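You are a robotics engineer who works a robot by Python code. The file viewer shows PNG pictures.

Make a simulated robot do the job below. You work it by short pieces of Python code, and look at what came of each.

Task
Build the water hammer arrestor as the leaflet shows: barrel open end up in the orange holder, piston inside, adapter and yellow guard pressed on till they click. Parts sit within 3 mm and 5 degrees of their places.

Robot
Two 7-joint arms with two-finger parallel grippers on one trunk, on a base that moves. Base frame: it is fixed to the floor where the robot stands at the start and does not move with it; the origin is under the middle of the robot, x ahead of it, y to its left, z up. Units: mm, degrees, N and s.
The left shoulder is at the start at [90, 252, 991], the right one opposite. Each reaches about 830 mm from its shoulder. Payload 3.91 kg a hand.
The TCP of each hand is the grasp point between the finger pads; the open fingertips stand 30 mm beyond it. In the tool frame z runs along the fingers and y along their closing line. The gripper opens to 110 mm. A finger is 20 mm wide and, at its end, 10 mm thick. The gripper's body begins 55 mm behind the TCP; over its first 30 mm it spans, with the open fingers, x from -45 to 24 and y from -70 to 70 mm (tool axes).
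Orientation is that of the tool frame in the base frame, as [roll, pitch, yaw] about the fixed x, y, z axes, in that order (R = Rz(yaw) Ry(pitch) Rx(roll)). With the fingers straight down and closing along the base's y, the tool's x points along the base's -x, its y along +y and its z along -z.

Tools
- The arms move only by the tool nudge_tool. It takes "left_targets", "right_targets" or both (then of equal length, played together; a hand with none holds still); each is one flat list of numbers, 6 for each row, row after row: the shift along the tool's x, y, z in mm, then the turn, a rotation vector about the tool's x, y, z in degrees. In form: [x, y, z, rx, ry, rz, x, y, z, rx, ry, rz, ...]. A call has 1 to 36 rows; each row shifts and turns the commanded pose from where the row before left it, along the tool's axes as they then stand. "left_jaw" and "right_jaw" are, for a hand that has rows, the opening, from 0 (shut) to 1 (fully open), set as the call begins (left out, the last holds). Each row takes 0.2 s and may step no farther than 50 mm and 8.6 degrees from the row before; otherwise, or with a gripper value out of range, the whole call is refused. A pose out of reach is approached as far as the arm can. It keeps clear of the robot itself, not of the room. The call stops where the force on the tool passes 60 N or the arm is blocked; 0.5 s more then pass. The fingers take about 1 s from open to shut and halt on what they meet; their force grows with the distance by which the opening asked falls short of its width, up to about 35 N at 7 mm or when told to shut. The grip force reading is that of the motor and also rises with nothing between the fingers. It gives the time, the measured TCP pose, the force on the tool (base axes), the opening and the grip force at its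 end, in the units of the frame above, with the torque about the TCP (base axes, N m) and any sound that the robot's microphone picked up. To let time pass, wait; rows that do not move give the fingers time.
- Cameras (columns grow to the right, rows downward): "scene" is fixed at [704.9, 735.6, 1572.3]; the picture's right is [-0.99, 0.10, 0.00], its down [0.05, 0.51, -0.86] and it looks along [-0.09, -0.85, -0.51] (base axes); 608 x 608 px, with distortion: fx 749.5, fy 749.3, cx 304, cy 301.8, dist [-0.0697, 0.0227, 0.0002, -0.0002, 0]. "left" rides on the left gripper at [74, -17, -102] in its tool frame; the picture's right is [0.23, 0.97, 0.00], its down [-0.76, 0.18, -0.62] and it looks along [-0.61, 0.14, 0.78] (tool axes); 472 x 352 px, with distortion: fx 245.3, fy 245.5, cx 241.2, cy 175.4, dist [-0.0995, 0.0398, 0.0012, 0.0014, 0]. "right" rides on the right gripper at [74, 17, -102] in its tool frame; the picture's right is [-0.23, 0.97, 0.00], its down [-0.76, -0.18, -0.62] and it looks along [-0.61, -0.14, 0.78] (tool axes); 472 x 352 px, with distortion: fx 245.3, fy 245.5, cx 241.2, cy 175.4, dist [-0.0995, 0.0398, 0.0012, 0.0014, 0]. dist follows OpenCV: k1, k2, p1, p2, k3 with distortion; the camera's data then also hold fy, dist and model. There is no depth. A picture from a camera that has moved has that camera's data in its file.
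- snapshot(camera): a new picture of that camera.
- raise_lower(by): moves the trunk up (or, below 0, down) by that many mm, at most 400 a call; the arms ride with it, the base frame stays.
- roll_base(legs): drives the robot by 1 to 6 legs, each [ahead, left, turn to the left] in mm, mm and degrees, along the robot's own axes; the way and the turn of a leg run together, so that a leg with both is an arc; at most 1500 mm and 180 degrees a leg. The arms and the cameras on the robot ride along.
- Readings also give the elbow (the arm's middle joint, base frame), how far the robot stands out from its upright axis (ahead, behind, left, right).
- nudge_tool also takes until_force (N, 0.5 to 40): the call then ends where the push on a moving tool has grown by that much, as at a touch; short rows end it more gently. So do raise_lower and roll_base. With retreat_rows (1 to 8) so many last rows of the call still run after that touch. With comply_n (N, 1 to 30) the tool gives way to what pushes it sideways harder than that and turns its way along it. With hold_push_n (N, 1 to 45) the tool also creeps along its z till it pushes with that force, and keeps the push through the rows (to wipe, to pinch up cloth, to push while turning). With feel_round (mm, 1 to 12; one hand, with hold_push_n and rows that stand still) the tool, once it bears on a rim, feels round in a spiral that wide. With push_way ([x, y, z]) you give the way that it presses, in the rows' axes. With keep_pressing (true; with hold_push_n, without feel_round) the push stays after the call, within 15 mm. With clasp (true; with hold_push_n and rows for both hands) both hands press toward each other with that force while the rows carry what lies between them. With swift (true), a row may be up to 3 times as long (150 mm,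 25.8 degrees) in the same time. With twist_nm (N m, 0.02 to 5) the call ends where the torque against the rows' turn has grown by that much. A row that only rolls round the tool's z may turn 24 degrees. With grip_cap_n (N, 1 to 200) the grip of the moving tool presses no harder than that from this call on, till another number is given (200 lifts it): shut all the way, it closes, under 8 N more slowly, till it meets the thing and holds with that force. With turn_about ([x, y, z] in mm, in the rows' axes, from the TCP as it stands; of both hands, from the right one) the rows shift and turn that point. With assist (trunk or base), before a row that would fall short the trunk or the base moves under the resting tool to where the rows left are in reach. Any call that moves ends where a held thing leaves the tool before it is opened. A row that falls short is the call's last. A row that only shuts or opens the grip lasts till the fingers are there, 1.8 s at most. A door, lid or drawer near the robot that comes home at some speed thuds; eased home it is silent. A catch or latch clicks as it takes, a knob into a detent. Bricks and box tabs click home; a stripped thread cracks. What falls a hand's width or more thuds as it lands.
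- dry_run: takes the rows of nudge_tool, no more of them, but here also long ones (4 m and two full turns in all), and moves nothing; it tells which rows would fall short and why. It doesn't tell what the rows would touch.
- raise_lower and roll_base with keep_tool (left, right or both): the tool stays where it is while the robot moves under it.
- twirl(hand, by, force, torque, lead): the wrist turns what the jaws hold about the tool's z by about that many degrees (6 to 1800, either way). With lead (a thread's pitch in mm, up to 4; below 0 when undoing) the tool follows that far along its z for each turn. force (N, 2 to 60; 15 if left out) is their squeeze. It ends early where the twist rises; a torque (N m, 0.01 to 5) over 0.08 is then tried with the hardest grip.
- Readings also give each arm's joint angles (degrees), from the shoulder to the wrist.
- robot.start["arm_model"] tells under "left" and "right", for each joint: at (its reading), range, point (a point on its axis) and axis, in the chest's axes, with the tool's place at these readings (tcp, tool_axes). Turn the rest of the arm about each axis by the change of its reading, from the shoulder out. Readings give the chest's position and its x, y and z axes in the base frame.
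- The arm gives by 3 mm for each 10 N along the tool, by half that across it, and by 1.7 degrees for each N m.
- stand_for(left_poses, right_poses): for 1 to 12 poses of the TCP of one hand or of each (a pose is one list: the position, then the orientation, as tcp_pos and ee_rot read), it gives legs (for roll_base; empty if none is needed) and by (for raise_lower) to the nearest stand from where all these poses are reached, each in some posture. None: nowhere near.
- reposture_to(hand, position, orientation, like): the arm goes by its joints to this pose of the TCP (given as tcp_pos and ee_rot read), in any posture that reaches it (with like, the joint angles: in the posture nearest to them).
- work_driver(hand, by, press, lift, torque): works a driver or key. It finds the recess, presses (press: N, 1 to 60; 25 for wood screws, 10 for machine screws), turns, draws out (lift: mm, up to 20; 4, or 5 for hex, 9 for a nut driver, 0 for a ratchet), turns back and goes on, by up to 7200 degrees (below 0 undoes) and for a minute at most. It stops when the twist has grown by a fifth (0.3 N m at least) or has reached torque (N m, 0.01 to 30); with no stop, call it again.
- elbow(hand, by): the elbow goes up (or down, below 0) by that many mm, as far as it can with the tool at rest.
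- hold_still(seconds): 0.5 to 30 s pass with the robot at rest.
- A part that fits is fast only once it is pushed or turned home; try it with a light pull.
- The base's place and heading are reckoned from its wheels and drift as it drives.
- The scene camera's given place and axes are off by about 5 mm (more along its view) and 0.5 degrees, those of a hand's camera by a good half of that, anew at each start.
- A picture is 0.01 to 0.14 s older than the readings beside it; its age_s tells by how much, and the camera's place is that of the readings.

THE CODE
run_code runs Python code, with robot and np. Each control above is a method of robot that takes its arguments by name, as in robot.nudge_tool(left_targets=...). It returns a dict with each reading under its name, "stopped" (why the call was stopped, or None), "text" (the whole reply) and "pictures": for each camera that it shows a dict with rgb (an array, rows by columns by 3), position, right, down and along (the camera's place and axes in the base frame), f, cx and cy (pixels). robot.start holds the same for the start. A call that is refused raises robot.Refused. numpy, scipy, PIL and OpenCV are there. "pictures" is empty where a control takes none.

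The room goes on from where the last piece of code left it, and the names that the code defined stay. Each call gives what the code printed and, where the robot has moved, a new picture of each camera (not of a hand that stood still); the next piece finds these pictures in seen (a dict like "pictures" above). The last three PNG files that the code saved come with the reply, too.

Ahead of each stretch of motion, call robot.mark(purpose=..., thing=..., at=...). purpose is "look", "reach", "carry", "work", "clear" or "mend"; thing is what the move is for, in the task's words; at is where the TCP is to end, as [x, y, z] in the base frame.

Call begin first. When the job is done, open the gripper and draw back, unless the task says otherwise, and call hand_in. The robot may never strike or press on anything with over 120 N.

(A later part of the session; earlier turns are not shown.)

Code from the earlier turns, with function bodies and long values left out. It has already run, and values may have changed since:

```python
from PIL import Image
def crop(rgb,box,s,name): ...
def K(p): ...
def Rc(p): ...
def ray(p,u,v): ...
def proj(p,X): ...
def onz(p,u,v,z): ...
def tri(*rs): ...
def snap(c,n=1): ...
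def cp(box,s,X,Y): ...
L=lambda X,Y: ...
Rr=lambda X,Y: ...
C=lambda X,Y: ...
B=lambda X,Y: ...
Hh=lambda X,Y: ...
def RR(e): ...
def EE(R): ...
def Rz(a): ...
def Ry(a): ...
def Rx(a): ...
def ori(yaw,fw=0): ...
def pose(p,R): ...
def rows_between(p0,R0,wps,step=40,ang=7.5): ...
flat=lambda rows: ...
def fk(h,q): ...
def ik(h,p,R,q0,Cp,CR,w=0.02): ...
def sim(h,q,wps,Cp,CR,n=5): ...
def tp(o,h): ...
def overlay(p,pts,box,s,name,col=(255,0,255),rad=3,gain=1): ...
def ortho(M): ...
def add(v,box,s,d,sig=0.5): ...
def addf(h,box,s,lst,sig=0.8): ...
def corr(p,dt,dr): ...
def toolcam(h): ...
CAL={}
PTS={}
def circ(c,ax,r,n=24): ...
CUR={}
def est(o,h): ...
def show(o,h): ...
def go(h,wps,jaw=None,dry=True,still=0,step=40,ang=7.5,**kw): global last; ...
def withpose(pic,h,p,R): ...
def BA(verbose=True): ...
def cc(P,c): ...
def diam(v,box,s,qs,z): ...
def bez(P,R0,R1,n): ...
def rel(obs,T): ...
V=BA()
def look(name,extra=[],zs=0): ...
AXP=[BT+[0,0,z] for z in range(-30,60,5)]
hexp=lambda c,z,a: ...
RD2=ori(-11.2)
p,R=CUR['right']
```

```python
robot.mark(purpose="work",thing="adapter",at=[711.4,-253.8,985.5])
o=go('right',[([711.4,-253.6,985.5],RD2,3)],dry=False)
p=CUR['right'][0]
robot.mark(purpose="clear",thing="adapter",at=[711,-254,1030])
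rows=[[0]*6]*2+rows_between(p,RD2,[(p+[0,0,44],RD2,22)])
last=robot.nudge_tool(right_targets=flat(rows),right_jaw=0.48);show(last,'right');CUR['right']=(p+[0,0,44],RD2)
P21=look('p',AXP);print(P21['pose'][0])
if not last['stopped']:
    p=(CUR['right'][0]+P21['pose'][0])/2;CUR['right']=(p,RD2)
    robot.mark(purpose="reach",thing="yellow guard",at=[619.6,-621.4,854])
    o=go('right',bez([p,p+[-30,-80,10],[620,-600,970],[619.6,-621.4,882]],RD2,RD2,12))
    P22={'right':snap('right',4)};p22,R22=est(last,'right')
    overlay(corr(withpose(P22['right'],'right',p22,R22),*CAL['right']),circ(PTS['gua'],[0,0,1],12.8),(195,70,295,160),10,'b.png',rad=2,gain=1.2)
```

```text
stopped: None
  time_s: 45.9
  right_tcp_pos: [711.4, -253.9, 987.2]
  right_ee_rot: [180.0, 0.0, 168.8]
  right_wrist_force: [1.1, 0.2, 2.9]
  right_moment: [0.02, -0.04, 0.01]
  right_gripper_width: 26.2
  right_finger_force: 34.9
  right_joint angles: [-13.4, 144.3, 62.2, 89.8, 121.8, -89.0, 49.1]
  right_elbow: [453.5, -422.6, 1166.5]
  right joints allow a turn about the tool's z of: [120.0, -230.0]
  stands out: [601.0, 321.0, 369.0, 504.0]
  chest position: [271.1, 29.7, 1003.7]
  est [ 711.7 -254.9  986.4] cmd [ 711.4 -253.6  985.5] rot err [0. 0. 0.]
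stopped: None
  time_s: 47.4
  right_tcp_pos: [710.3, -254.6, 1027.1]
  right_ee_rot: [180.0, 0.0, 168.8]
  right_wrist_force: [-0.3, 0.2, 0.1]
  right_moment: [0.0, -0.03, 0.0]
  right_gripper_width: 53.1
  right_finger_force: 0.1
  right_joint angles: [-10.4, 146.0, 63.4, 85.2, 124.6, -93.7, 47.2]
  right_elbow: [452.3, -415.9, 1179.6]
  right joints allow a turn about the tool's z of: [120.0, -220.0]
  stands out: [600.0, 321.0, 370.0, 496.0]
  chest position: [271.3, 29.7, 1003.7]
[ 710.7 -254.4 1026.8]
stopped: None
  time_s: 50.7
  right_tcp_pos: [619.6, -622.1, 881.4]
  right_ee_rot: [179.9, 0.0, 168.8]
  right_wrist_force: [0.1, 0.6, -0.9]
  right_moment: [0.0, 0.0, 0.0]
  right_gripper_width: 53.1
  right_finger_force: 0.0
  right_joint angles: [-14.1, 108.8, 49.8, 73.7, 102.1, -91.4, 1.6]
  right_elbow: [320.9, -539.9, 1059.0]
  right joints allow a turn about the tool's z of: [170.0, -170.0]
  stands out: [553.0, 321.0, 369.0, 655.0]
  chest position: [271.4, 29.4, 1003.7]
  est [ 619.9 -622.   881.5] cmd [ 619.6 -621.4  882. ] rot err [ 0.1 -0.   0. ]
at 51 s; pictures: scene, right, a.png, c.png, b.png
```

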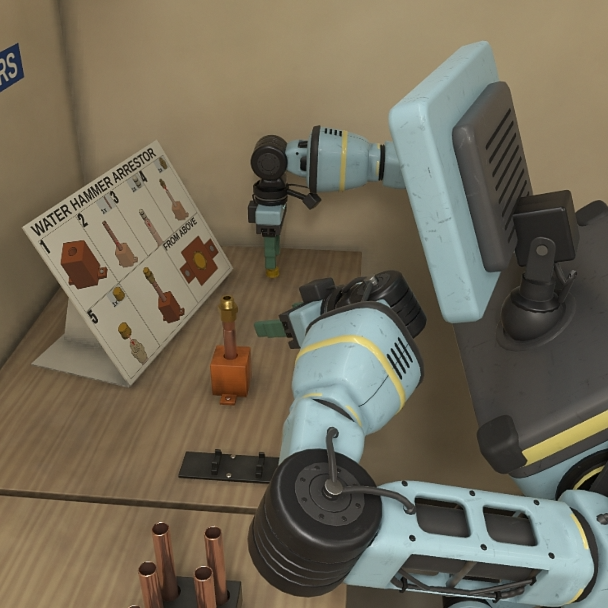

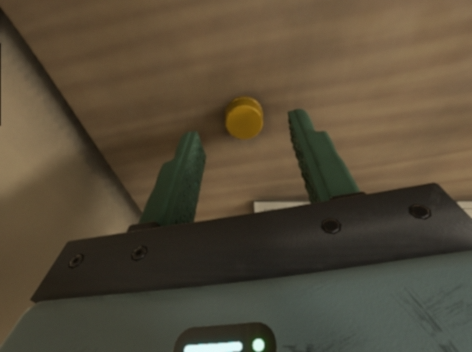

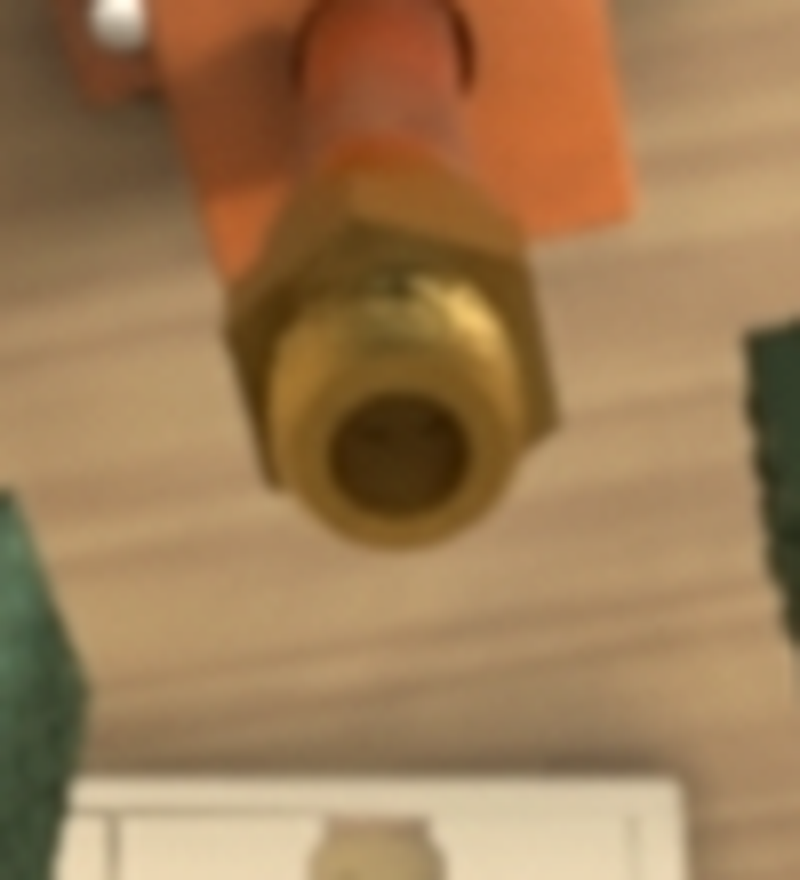

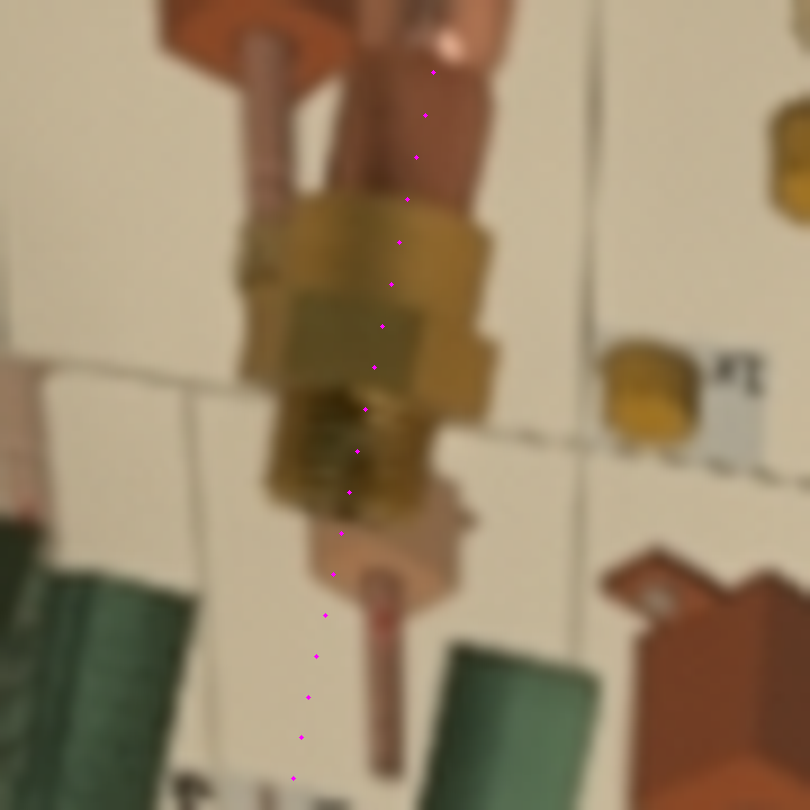

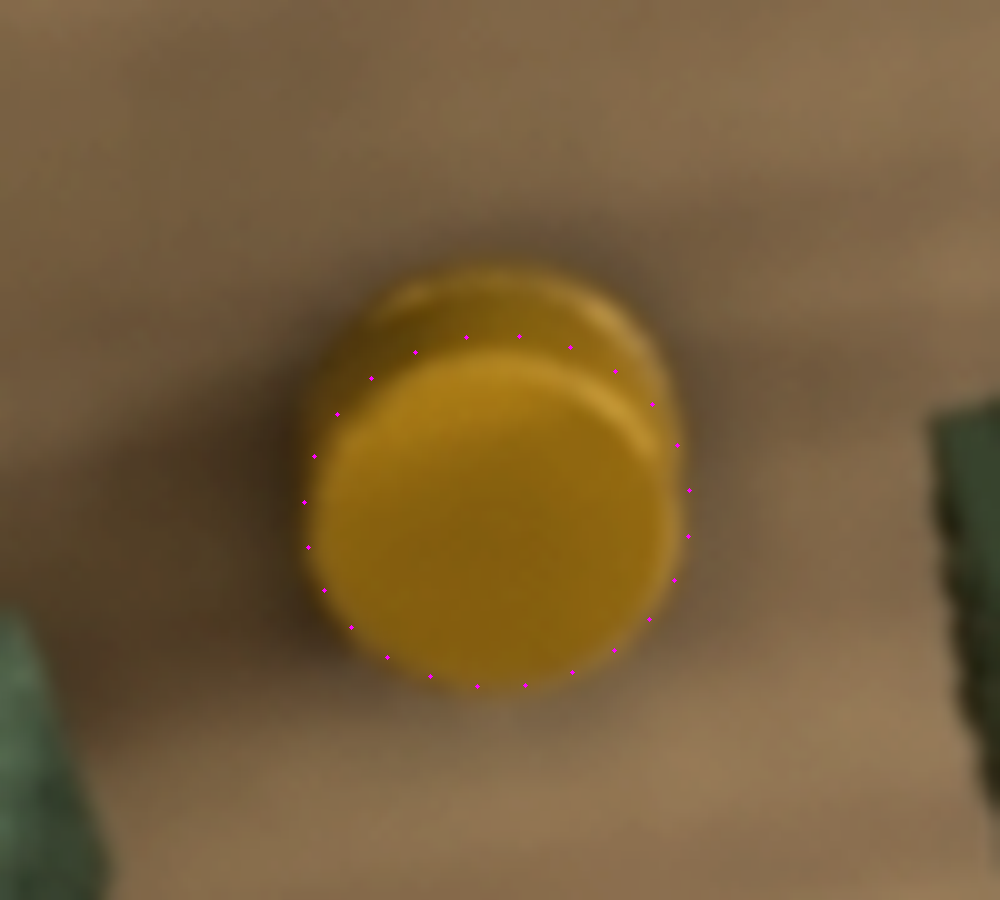

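```python
CUR['right']=(np.array([619.8,-621.8,881.7]),RD2)
o=go('right',[([620.3,-621.5,854],RD2,14)])
if o and not o['stopped']:
    o=go('right',[],jaw=0,still=1,dry=False)
P23={c:snap(c,4) for c in('right','scene')};p23,R23=est(last,'right')
overlay(corr(withpose(P23['right'],'right',p23,R23),*CAL['right']),circ([620.3,-621.5,834.6],[0,0,1],12.8),(195,90,295,180),10,'a.png',rad=2,gain=1.2)
overlay(dict(V['s'],rgb=P23['scene']['rgb']),AXP,(200,265,260,335),12,'b.png',rad=2)
print(onz(P21['rc'],*cp((195,70),8,399,455),984.5))
```

```text
stopped: None
  time_s: 51.4
  right_tcp_pos: [619.6, -620.5, 854.2]
  right_ee_rot: [180.0, -0.1, 168.8]
  right_wrist_force: [1.2, 0.8, -0.1]
  right_moment: [-0.06, 0.01, -0.01]
  right_gripper_width: 53.1
  right_finger_force: 0.1
  right_joint angles: [-16.6, 108.2, 48.5, 74.9, 102.0, -87.5, 2.0]
  right_elbow: [322.8, -542.7, 1049.9]
  right joints allow a turn about the tool's z of: [170.0, -170.0]
  stands out: [553.0, 321.0, 369.0, 655.0]
  chest position: [271.4, 29.5, 1003.7]
  est [ 620.1 -621.   854.2] cmd [ 620.3 -621.5  854. ] rot err [0.  0.1 0. ]
stopped: None
  time_s: 52.2
  right_tcp_pos: [619.5, -620.4, 854.4]
  right_ee_rot: [180.0, 0.0, 168.8]
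  right_wrist_force: [-0.2, -0.1, 0.0]
  right_mean force: [0.16, 0.11, 0.07]
  right_moment: [-0.01, 0.03, 0.0]
  right_gripper_width: 24.3
  right_finger_force: 35.4
  right_joint angles: [-16.5, 108.1, 48.5, 74.9, 102.0, -87.5, 2.0]
  right_elbow: [322.8, -542.7, 1049.9]
  right joints allow a turn about the tool's z of: [170.0, -170.0]
  stands out: [553.0, 321.0, 369.0, 655.0]
  chest position: [271.3, 29.6, 1003.7]
  est [ 620.  -621.   854.4] cmd [ 620.3 -621.5  854. ] rot err [-0.  0.  0.]
[ 711.6 -254.3  984.5]
at 52 s; pictures: scene, right, a.png, b.png
```

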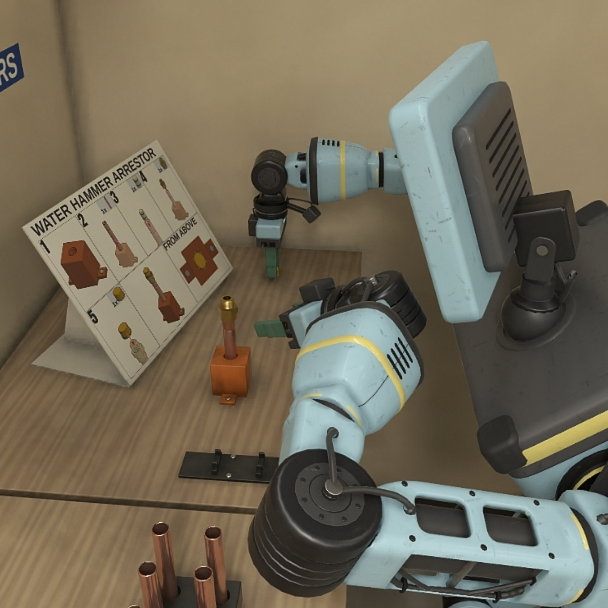

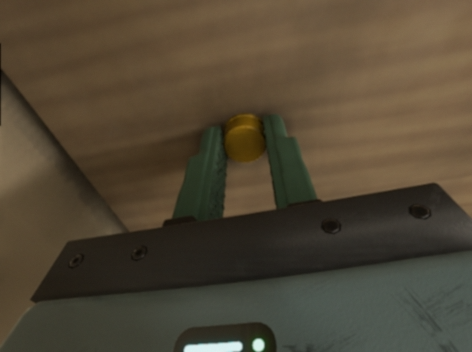

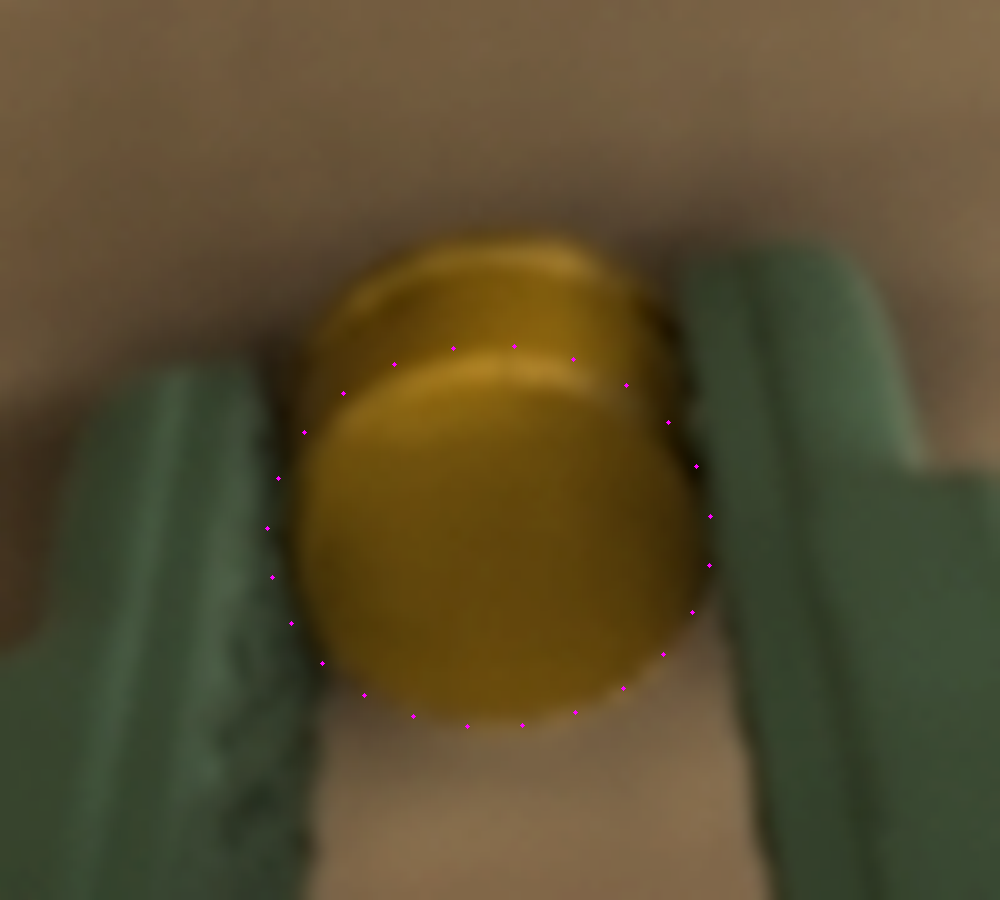

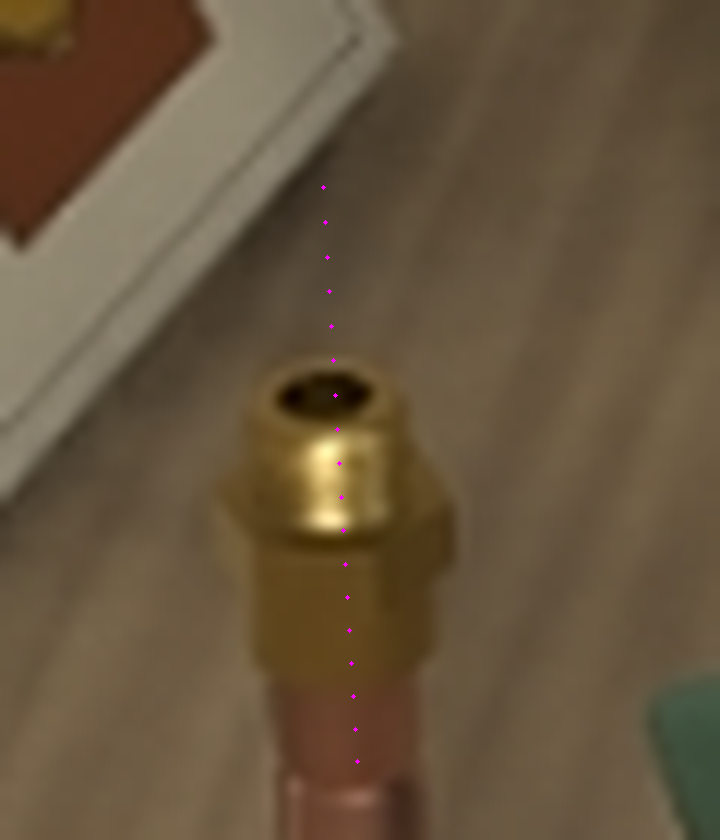

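```python
p=CUR['right'][0]
robot.mark(purpose="carry",thing="yellow guard",at=[711,-254.2,1020])
w=bez([p,p+[0,10,110],[670,-380,1065],[711,-254.2,1036]],RD2,RD2,13)+[([711,-254.0,1023.5],RD2,7)]
o=go('right',w)
if o: P24=look('p',AXP)
```

```text
stopped: None
  time_s: 55.7
  right_tcp_pos: [710.1, -253.7, 1023.9]
  right_ee_rot: [180.0, -0.1, 168.8]
  right_wrist_force: [-0.3, -0.1, 0.7]
  right_moment: [0.03, -0.01, 0.01]
  right_gripper_width: 24.3
  right_finger_force: 35.4
  right_joint angles: [-11.1, 145.6, 63.9, 86.0, 123.9, -93.5, 47.8]
  right_elbow: [449.4, -416.8, 1180.1]
  right joints allow a turn about the tool's z of: [120.0, -230.0]
  stands out: [599.0, 321.0, 369.0, 497.0]
  chest position: [271.2, 30.4, 1003.1]
  est [ 710.1 -253.7 1024.1] cmd [ 711.  -254.  1023.5] rot err [0.  0.1 0. ]
at 56 s; pictures: scene, right, a.png, b.png, c.png
```

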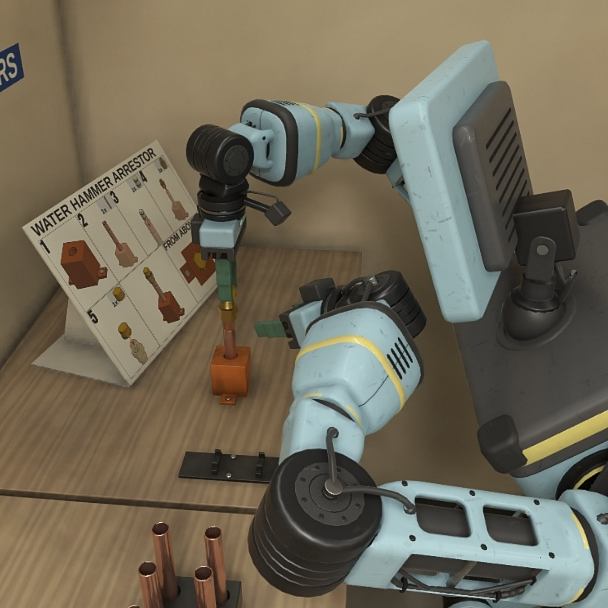

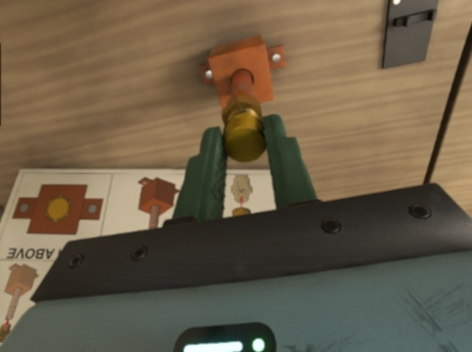

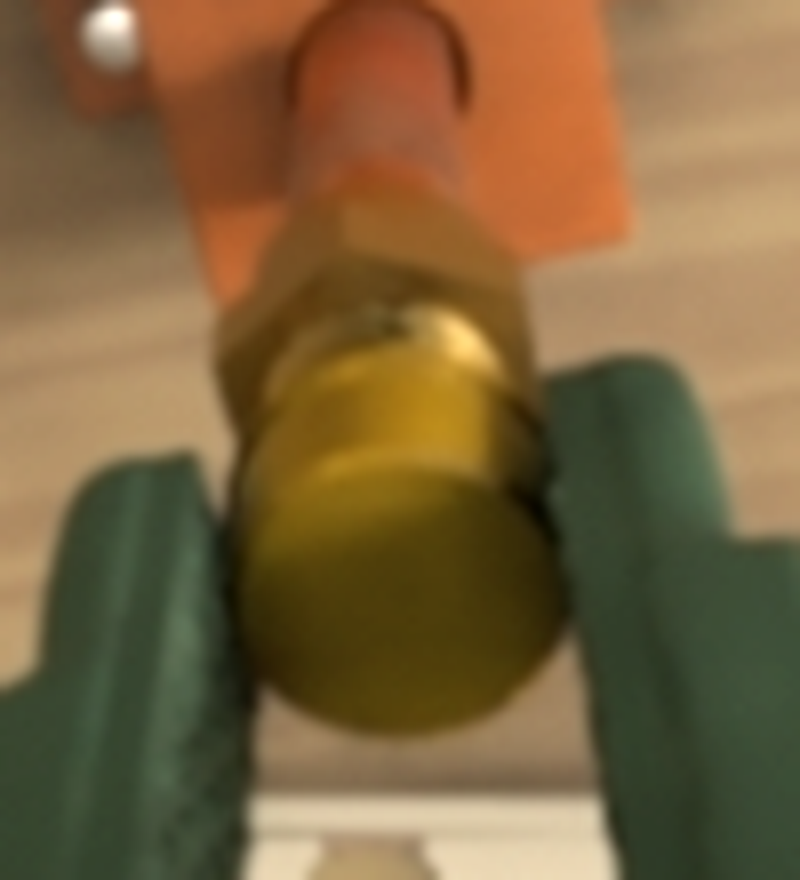

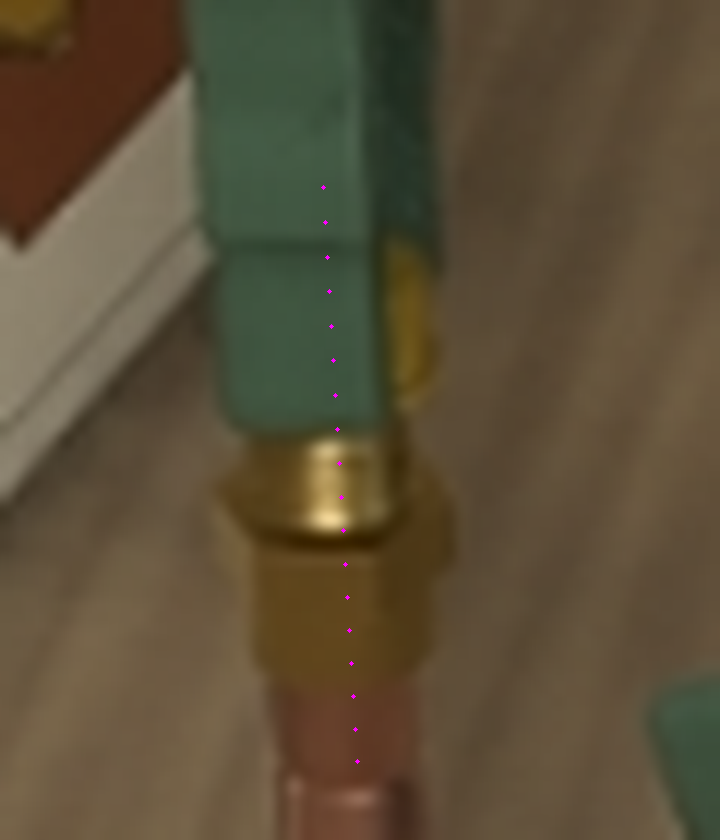

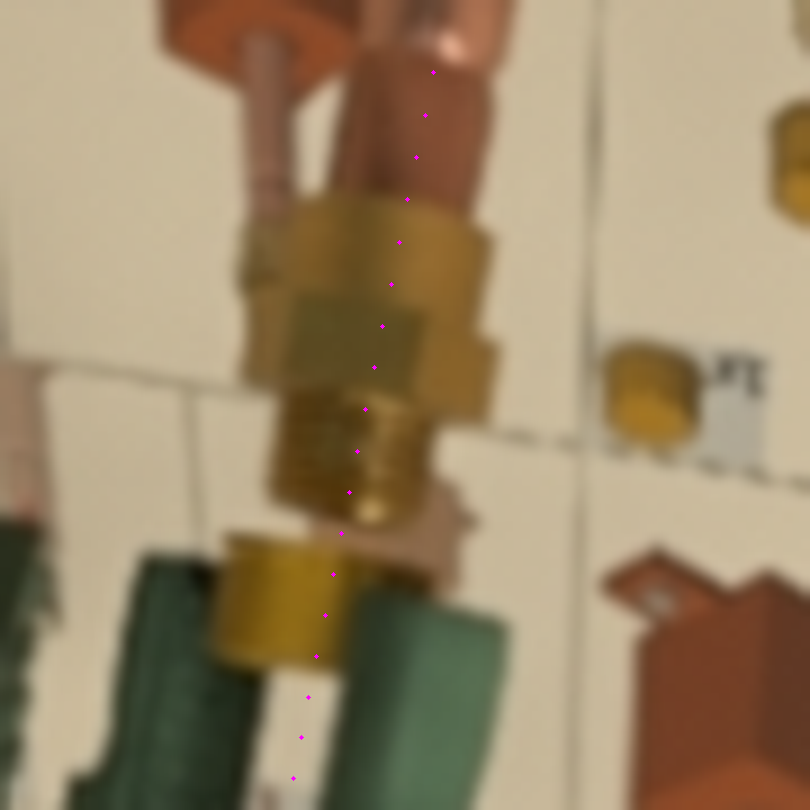

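```python
p=CUR['right'][0]
robot.mark(purpose="work",thing="yellow guard",at=[711.3,-254.6,1007])
o=go('right',[(p+[1.0,-1.2,-1.5],RD2,3),(p+[1.0,-1.2,-21],RD2,2)],until_force=7)
P25=look('p',AXP)
```

```text
stopped: stopped in row 11 (right hand): the force on the tool changed by as much as was asked; the commanded pose now lies on the row's line, as far along as the tool got
  time_s: 58.6
  right_tcp_pos: [710.1, -254.1, 1007.9]
  right_ee_rot: [180.0, 0.0, 168.8]
  right_wrist_force: [0.5, 0.4, 1.1]
  right_moment: [0.02, 0.0, 0.0]
  right_gripper_width: 24.3
  right_finger_force: 34.8
  right_joint angles: [-12.0, 144.9, 63.0, 87.7, 123.1, -91.5, 48.2]
  right_elbow: [452.8, -419.2, 1172.4]
  right joints allow a turn about the tool's z of: [120.0, -230.0]
  stands out: [600.0, 321.0, 369.0, 501.0]
  chest position: [271.1, 30.4, 1003.1]
  stopped in row 11 (right hand): the force on the tool changed by as much as was asked; the commanded pose now lies on the row's line, as far along as the tool got
  est [ 710.5 -254.8 1007.8] cmd [ 710.5 -254.8 1007.8] rot err [0. 0. 0.]
at 59 s; pictures: scene, right, a.png, b.png, c.png
```

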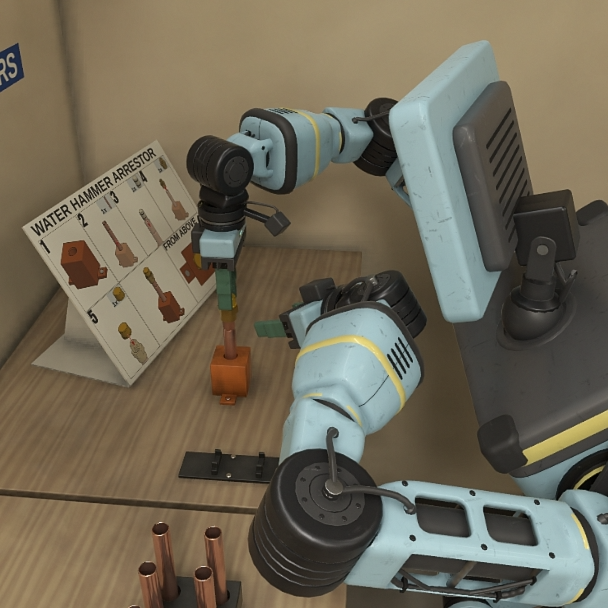

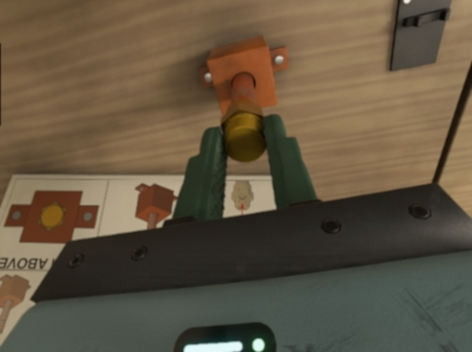

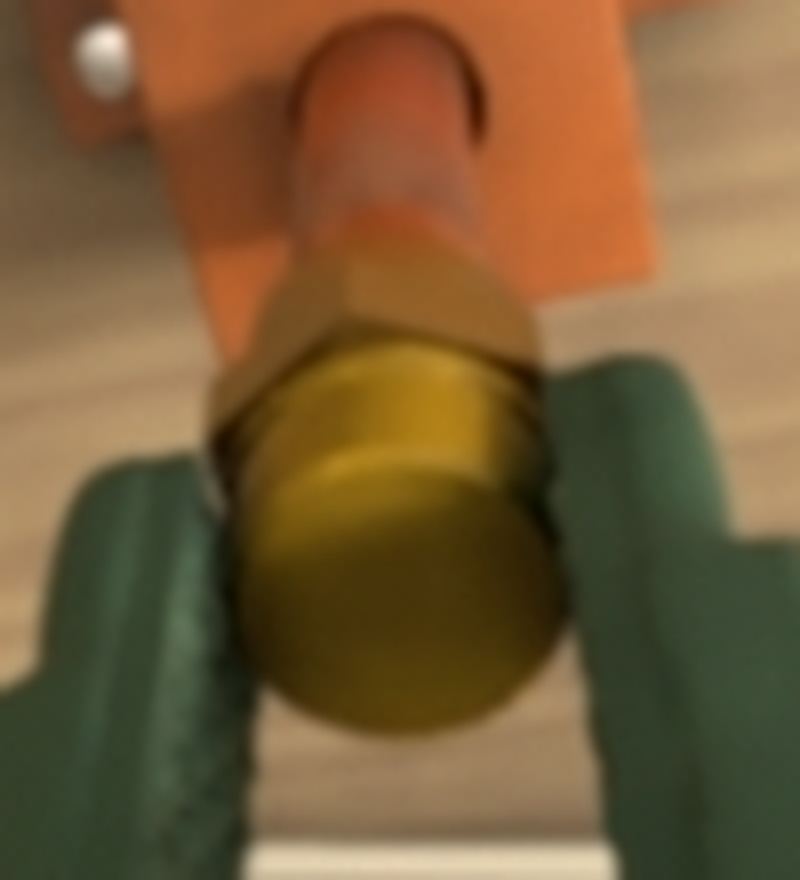

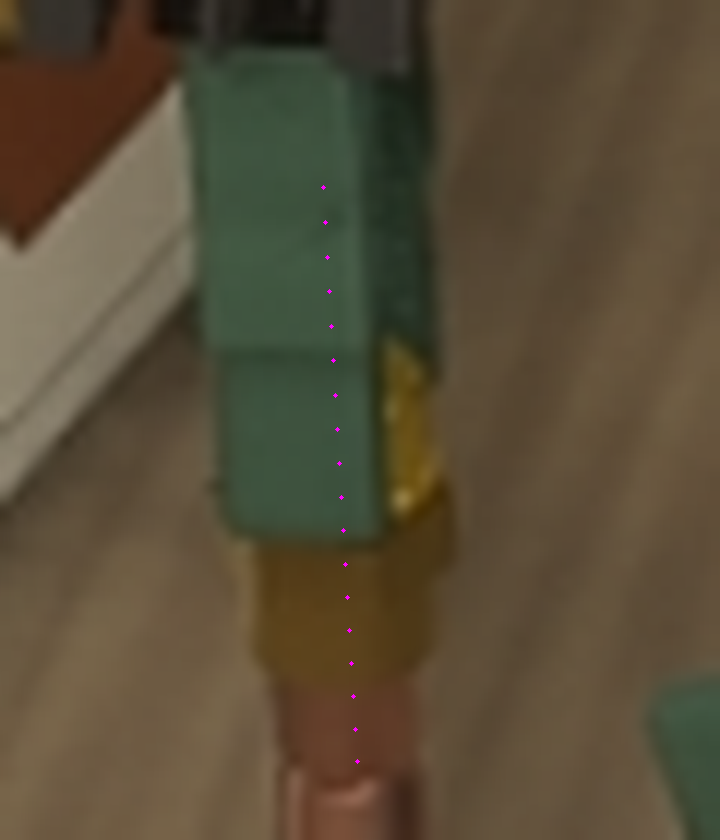

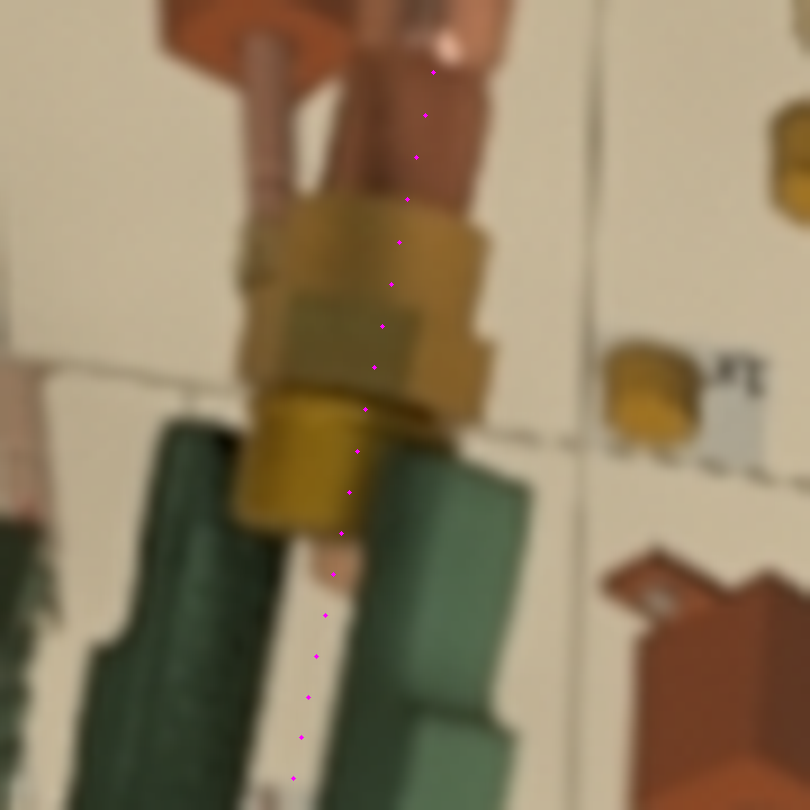

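```python
print('heard' in last['text'])
o=go('right',[],still=10,hold_push_n=28,dry=False)
P26=look('p',AXP)
```

```text
False
stopped: None
  time_s: 60.8
  right_tcp_pos: [710.6, -254.8, 1002.9]
  right_ee_rot: [179.8, 0.7, 168.8]
  right_wrist_force: [-0.3, -0.8, 25.0]
  right_mean force: [-0.05, -0.21, 22.13]
  right_moment: [-0.07, 0.05, 0.01]
  right_gripper_width: 24.3
  right_finger_force: 34.7
  right_joint angles: [-12.3, 144.6, 62.7, 88.6, 122.3, -90.1, 48.6]
  right_elbow: [450.5, -419.7, 1171.3]
  right joints allow a turn about the tool's z of: [120.0, -230.0]
  stands out: [598.0, 322.0, 370.0, 502.0]
  chest position: [269.1, 30.8, 1003.8]
  heard: snap
  est [ 710.7 -254.4 1003.1] cmd [ 710.7 -254.4 1003.1] rot err [0. 0. 0.]
at 61 s; pictures: scene, right, a.png, b.png, c.png
```

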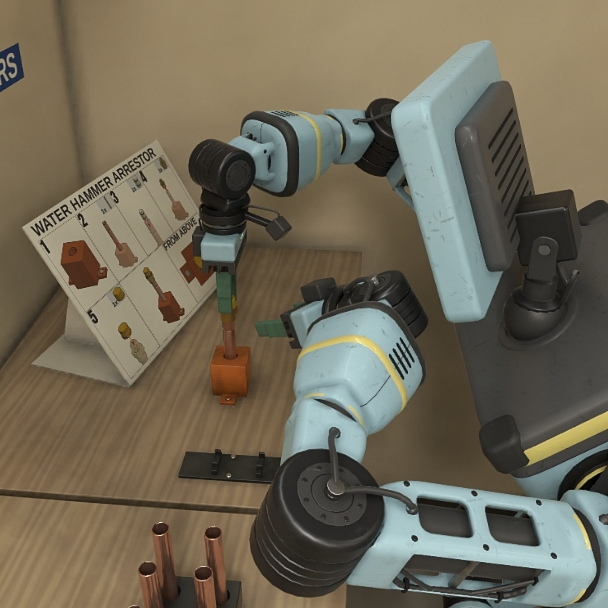

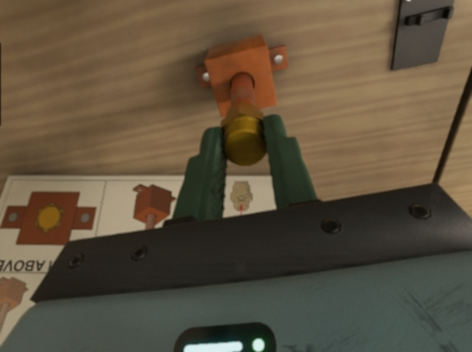

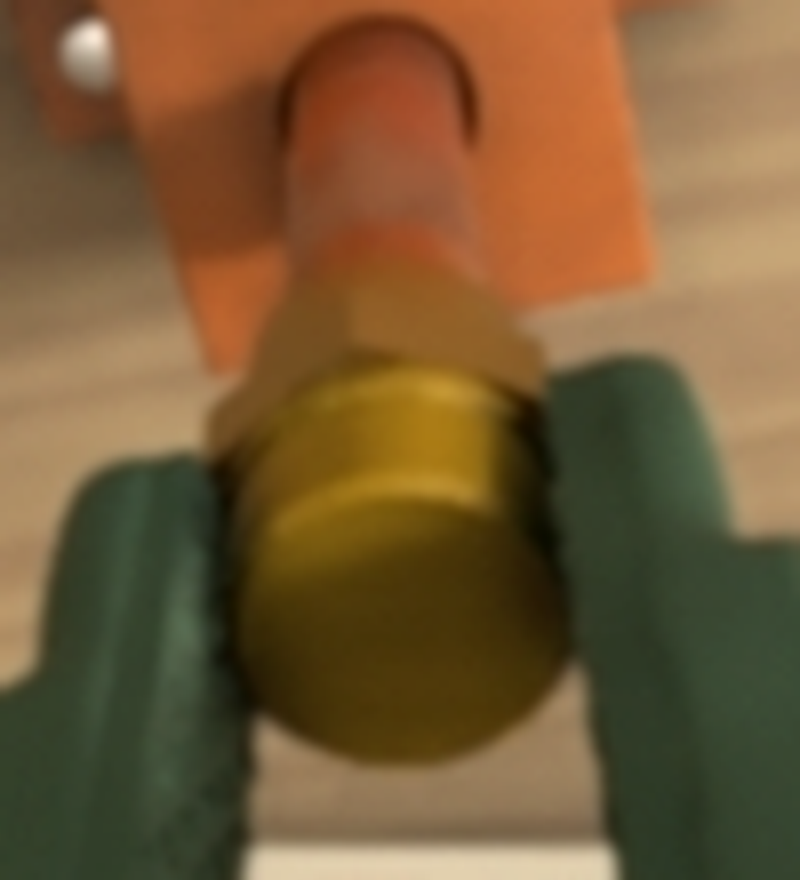

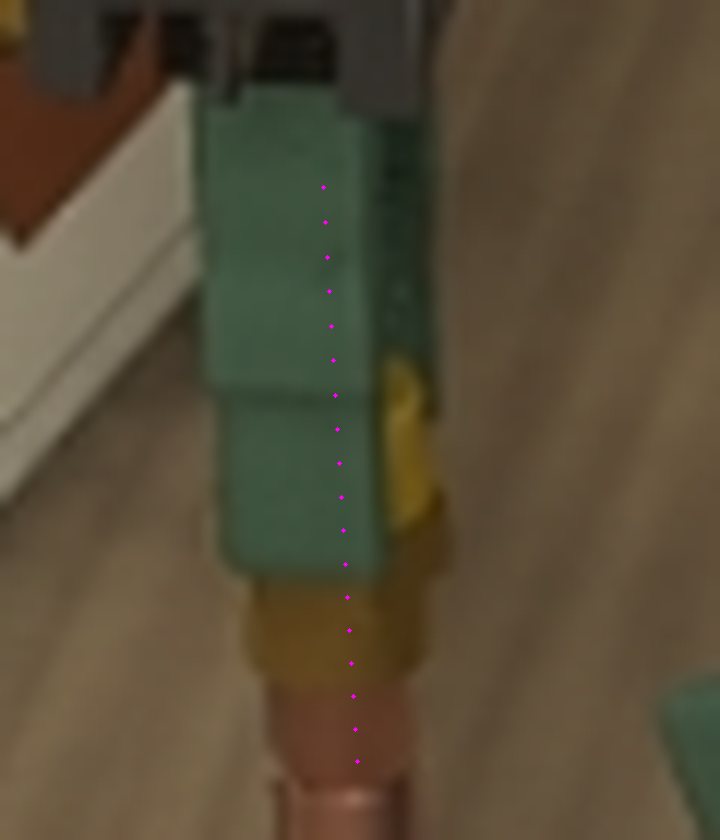

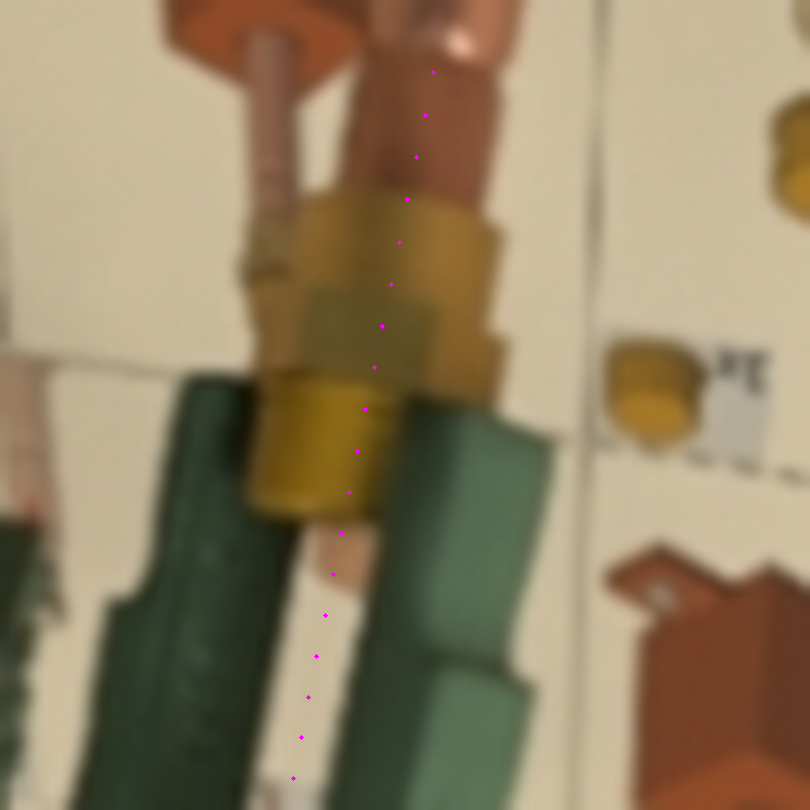

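```python
CUR['right']=(np.array([710.6,-254.6,990.]),RD2)
robot.mark(purpose="work",thing="yellow guard",at=[710.6,-254.6,1008])
o=go('right',[([710.6,-254.6,1008],RD2,4.5)],still=3,dry=False)
P27=look('p',AXP)
```

```text
stopped: None
  time_s: 62.2
  right_tcp_pos: [710.8, -254.9, 1005.6]
  right_ee_rot: [179.9, 0.3, 168.8]
  right_wrist_force: [1.2, -0.6, -1.4]
  right_mean force: [0.72, 0.56, -1.78]
  right_moment: [0.04, -0.17, -0.03]
  right_gripper_width: 24.3
  right_finger_force: 34.5
  right_joint angles: [-11.8, 144.8, 62.6, 88.2, 123.1, -90.8, 48.3]
  right_elbow: [450.3, -420.5, 1173.3]
  right joints allow a turn about the tool's z of: [120.0, -230.0]
  stands out: [600.0, 321.0, 369.0, 501.0]
  chest position: [271.1, 31.6, 1003.9]
  est [ 710.9 -254.9 1005.5] cmd [ 710.6 -254.6 1008. ] rot err [ 0.  -0.2  0.1]
at 62 s; pictures: scene, right, a.png, b.png, c.png
```

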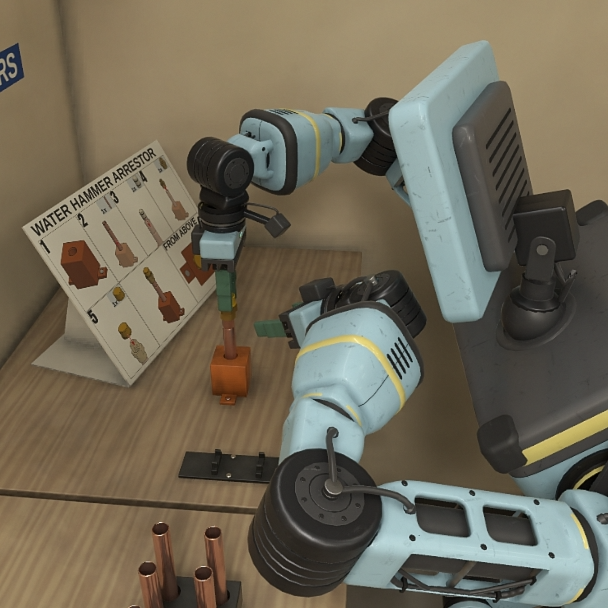

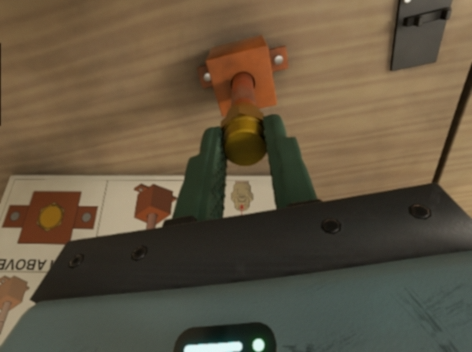

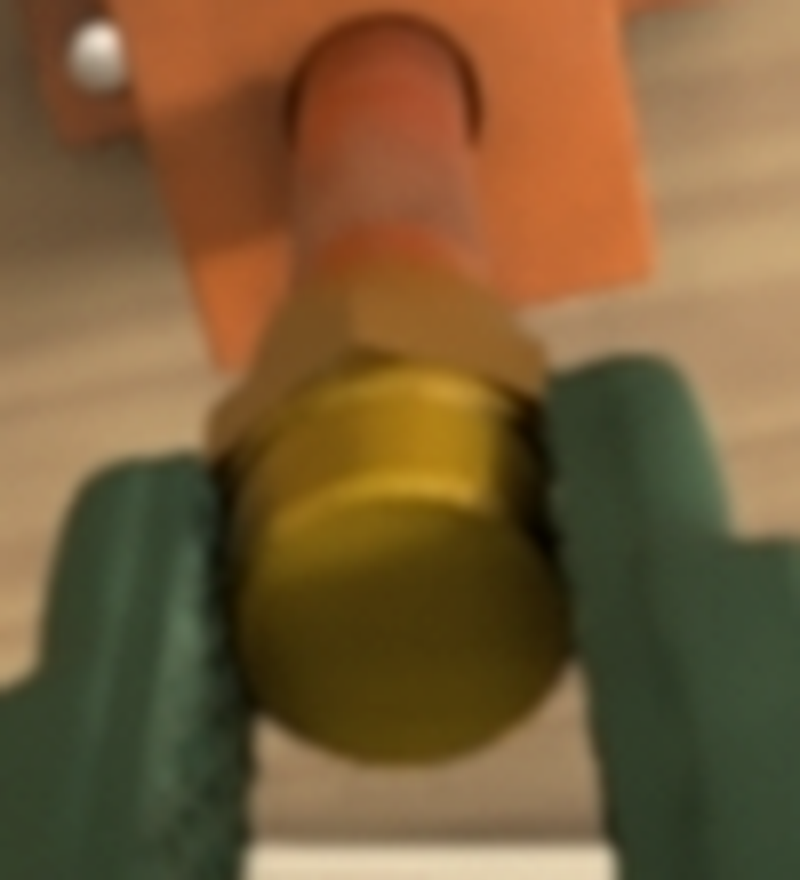

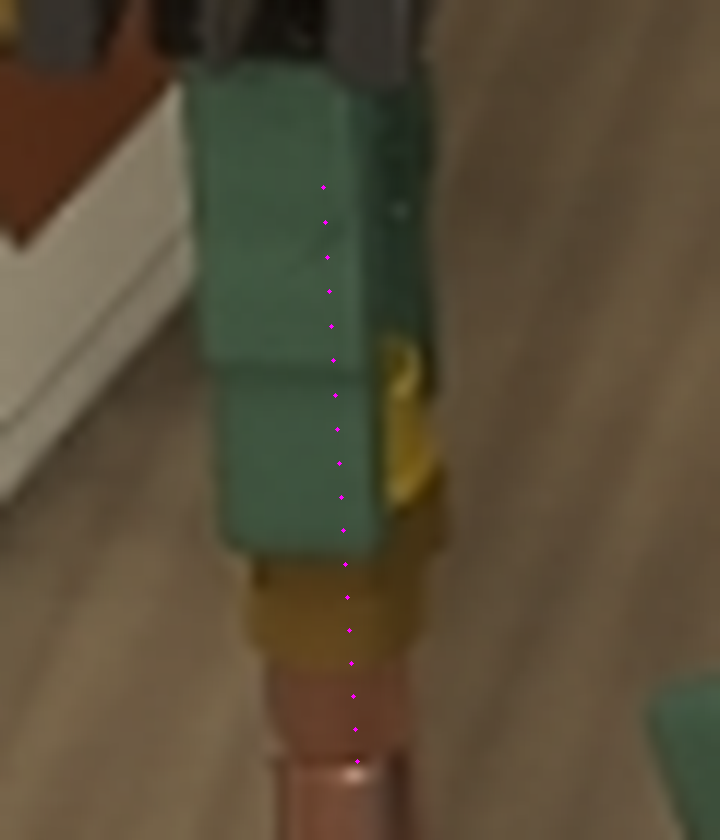

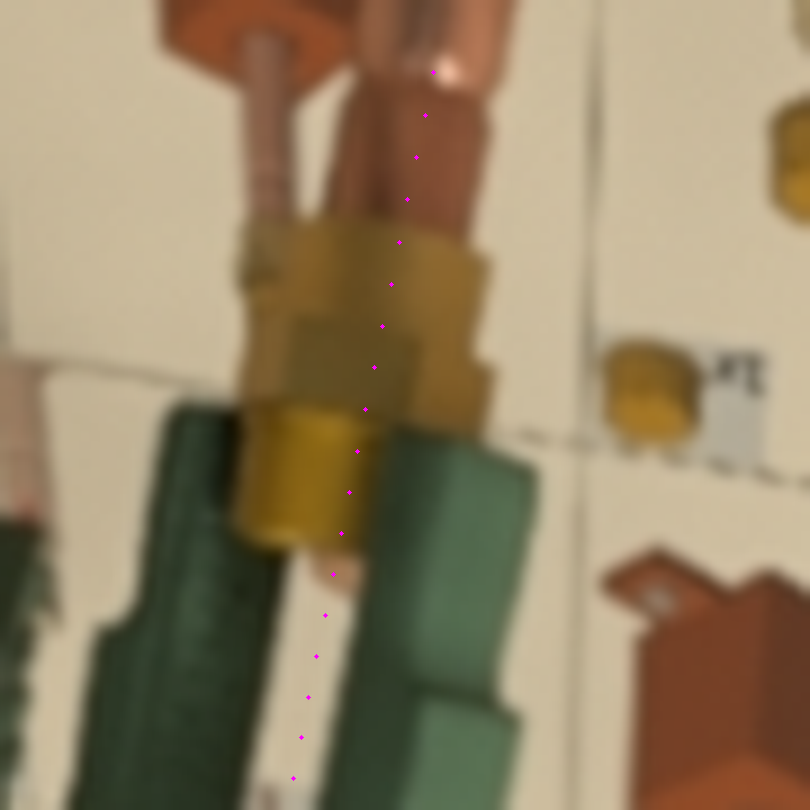

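```python
robot.mark(purpose="work",thing="yellow guard",at=[710.2,-254.4,1003])
o=go('right',[([710.1,-254.4,1003.5],RD2,3)],dry=False)
p=CUR['right'][0]
robot.mark(purpose="clear",thing="yellow guard",at=[640,-360,1055])
rows=[[0]*6]*2+rows_between(p,RD2,[(p+[0,0,36],RD2,18),(p+[-12,-20,48],RD2),([640,-360,1055],RD2)])
d=robot.dry_run(right_targets=flat(rows));print(d['text'])
if 'every row' in d['text']:
    last=robot.nudge_tool(right_targets=flat(rows),right_jaw=0.7);show(last,'right');CUR['right']=(np.array([640,-360,1055.]),RD2)
    PF={c:snap(c,4) for c in('scene','left','right')}
    AX2=[PTS['hole']+[0,0,z] for z in range(0,125,10)]
    overlay(dict(V['s'],rgb=PF['scene']['rgb']),AX2,(195,280,265,410),8,'a.png',rad=2)
    Image.fromarray(overlay(dict(V['l6'],rgb=PF['left']['rgb']),AX2,(180,0,300,130),8,None,rad=2)[::-1,::-1]).save('b.png')
    overlay(PF['right'],[],(270,60,430,200),6,'c.png')
```

```text
stopped: None
  time_s: 62.9
  right_tcp_pos: [710.8, -255.1, 1003.2]
  right_ee_rot: [179.8, 0.2, 168.8]
  right_wrist_force: [0.2, 1.3, 0.5]
  right_moment: [0.13, -0.08, -0.01]
  right_gripper_width: 24.3
  right_finger_force: 35.3
  right_joint angles: [-12.0, 144.7, 62.4, 88.3, 123.0, -90.4, 48.2]
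  right_elbow: [449.3, -420.8, 1172.2]
  right joints allow a turn about the tool's z of: [120.0, -230.0]
  stands out: [600.0, 321.0, 369.0, 502.0]
  chest position: [270.9, 31.7, 1004.0]
  est [ 710.8 -255.4 1003.6] cmd [ 710.1 -254.4 1003.5] rot err [ 0.2 -0.2  0. ]
every row is in reach
stopped: None
  time_s: 65.6
  right_tcp_pos: [638.9, -362.0, 1051.9]
  right_ee_rot: [179.9, -0.1, 168.7]
  right_wrist_force: [0.3, -0.1, 0.4]
  right_moment: [-0.03, -0.01, 0.02]
  right_gripper_width: 76.5
  right_finger_force: 0.1
  right_joint angles: [-1.7, 128.0, 61.1, 93.8, 120.9, -102.4, 40.5]
  right_elbow: [368.1, -486.5, 1158.4]
  right joints allow a turn about the tool's z of: [150.0, -220.0]
  stands out: [543.0, 321.0, 370.0, 576.0]
  chest position: [270.6, 30.0, 1004.1]
at 66 s; pictures: scene, right, a.png, b.png, c.png
```

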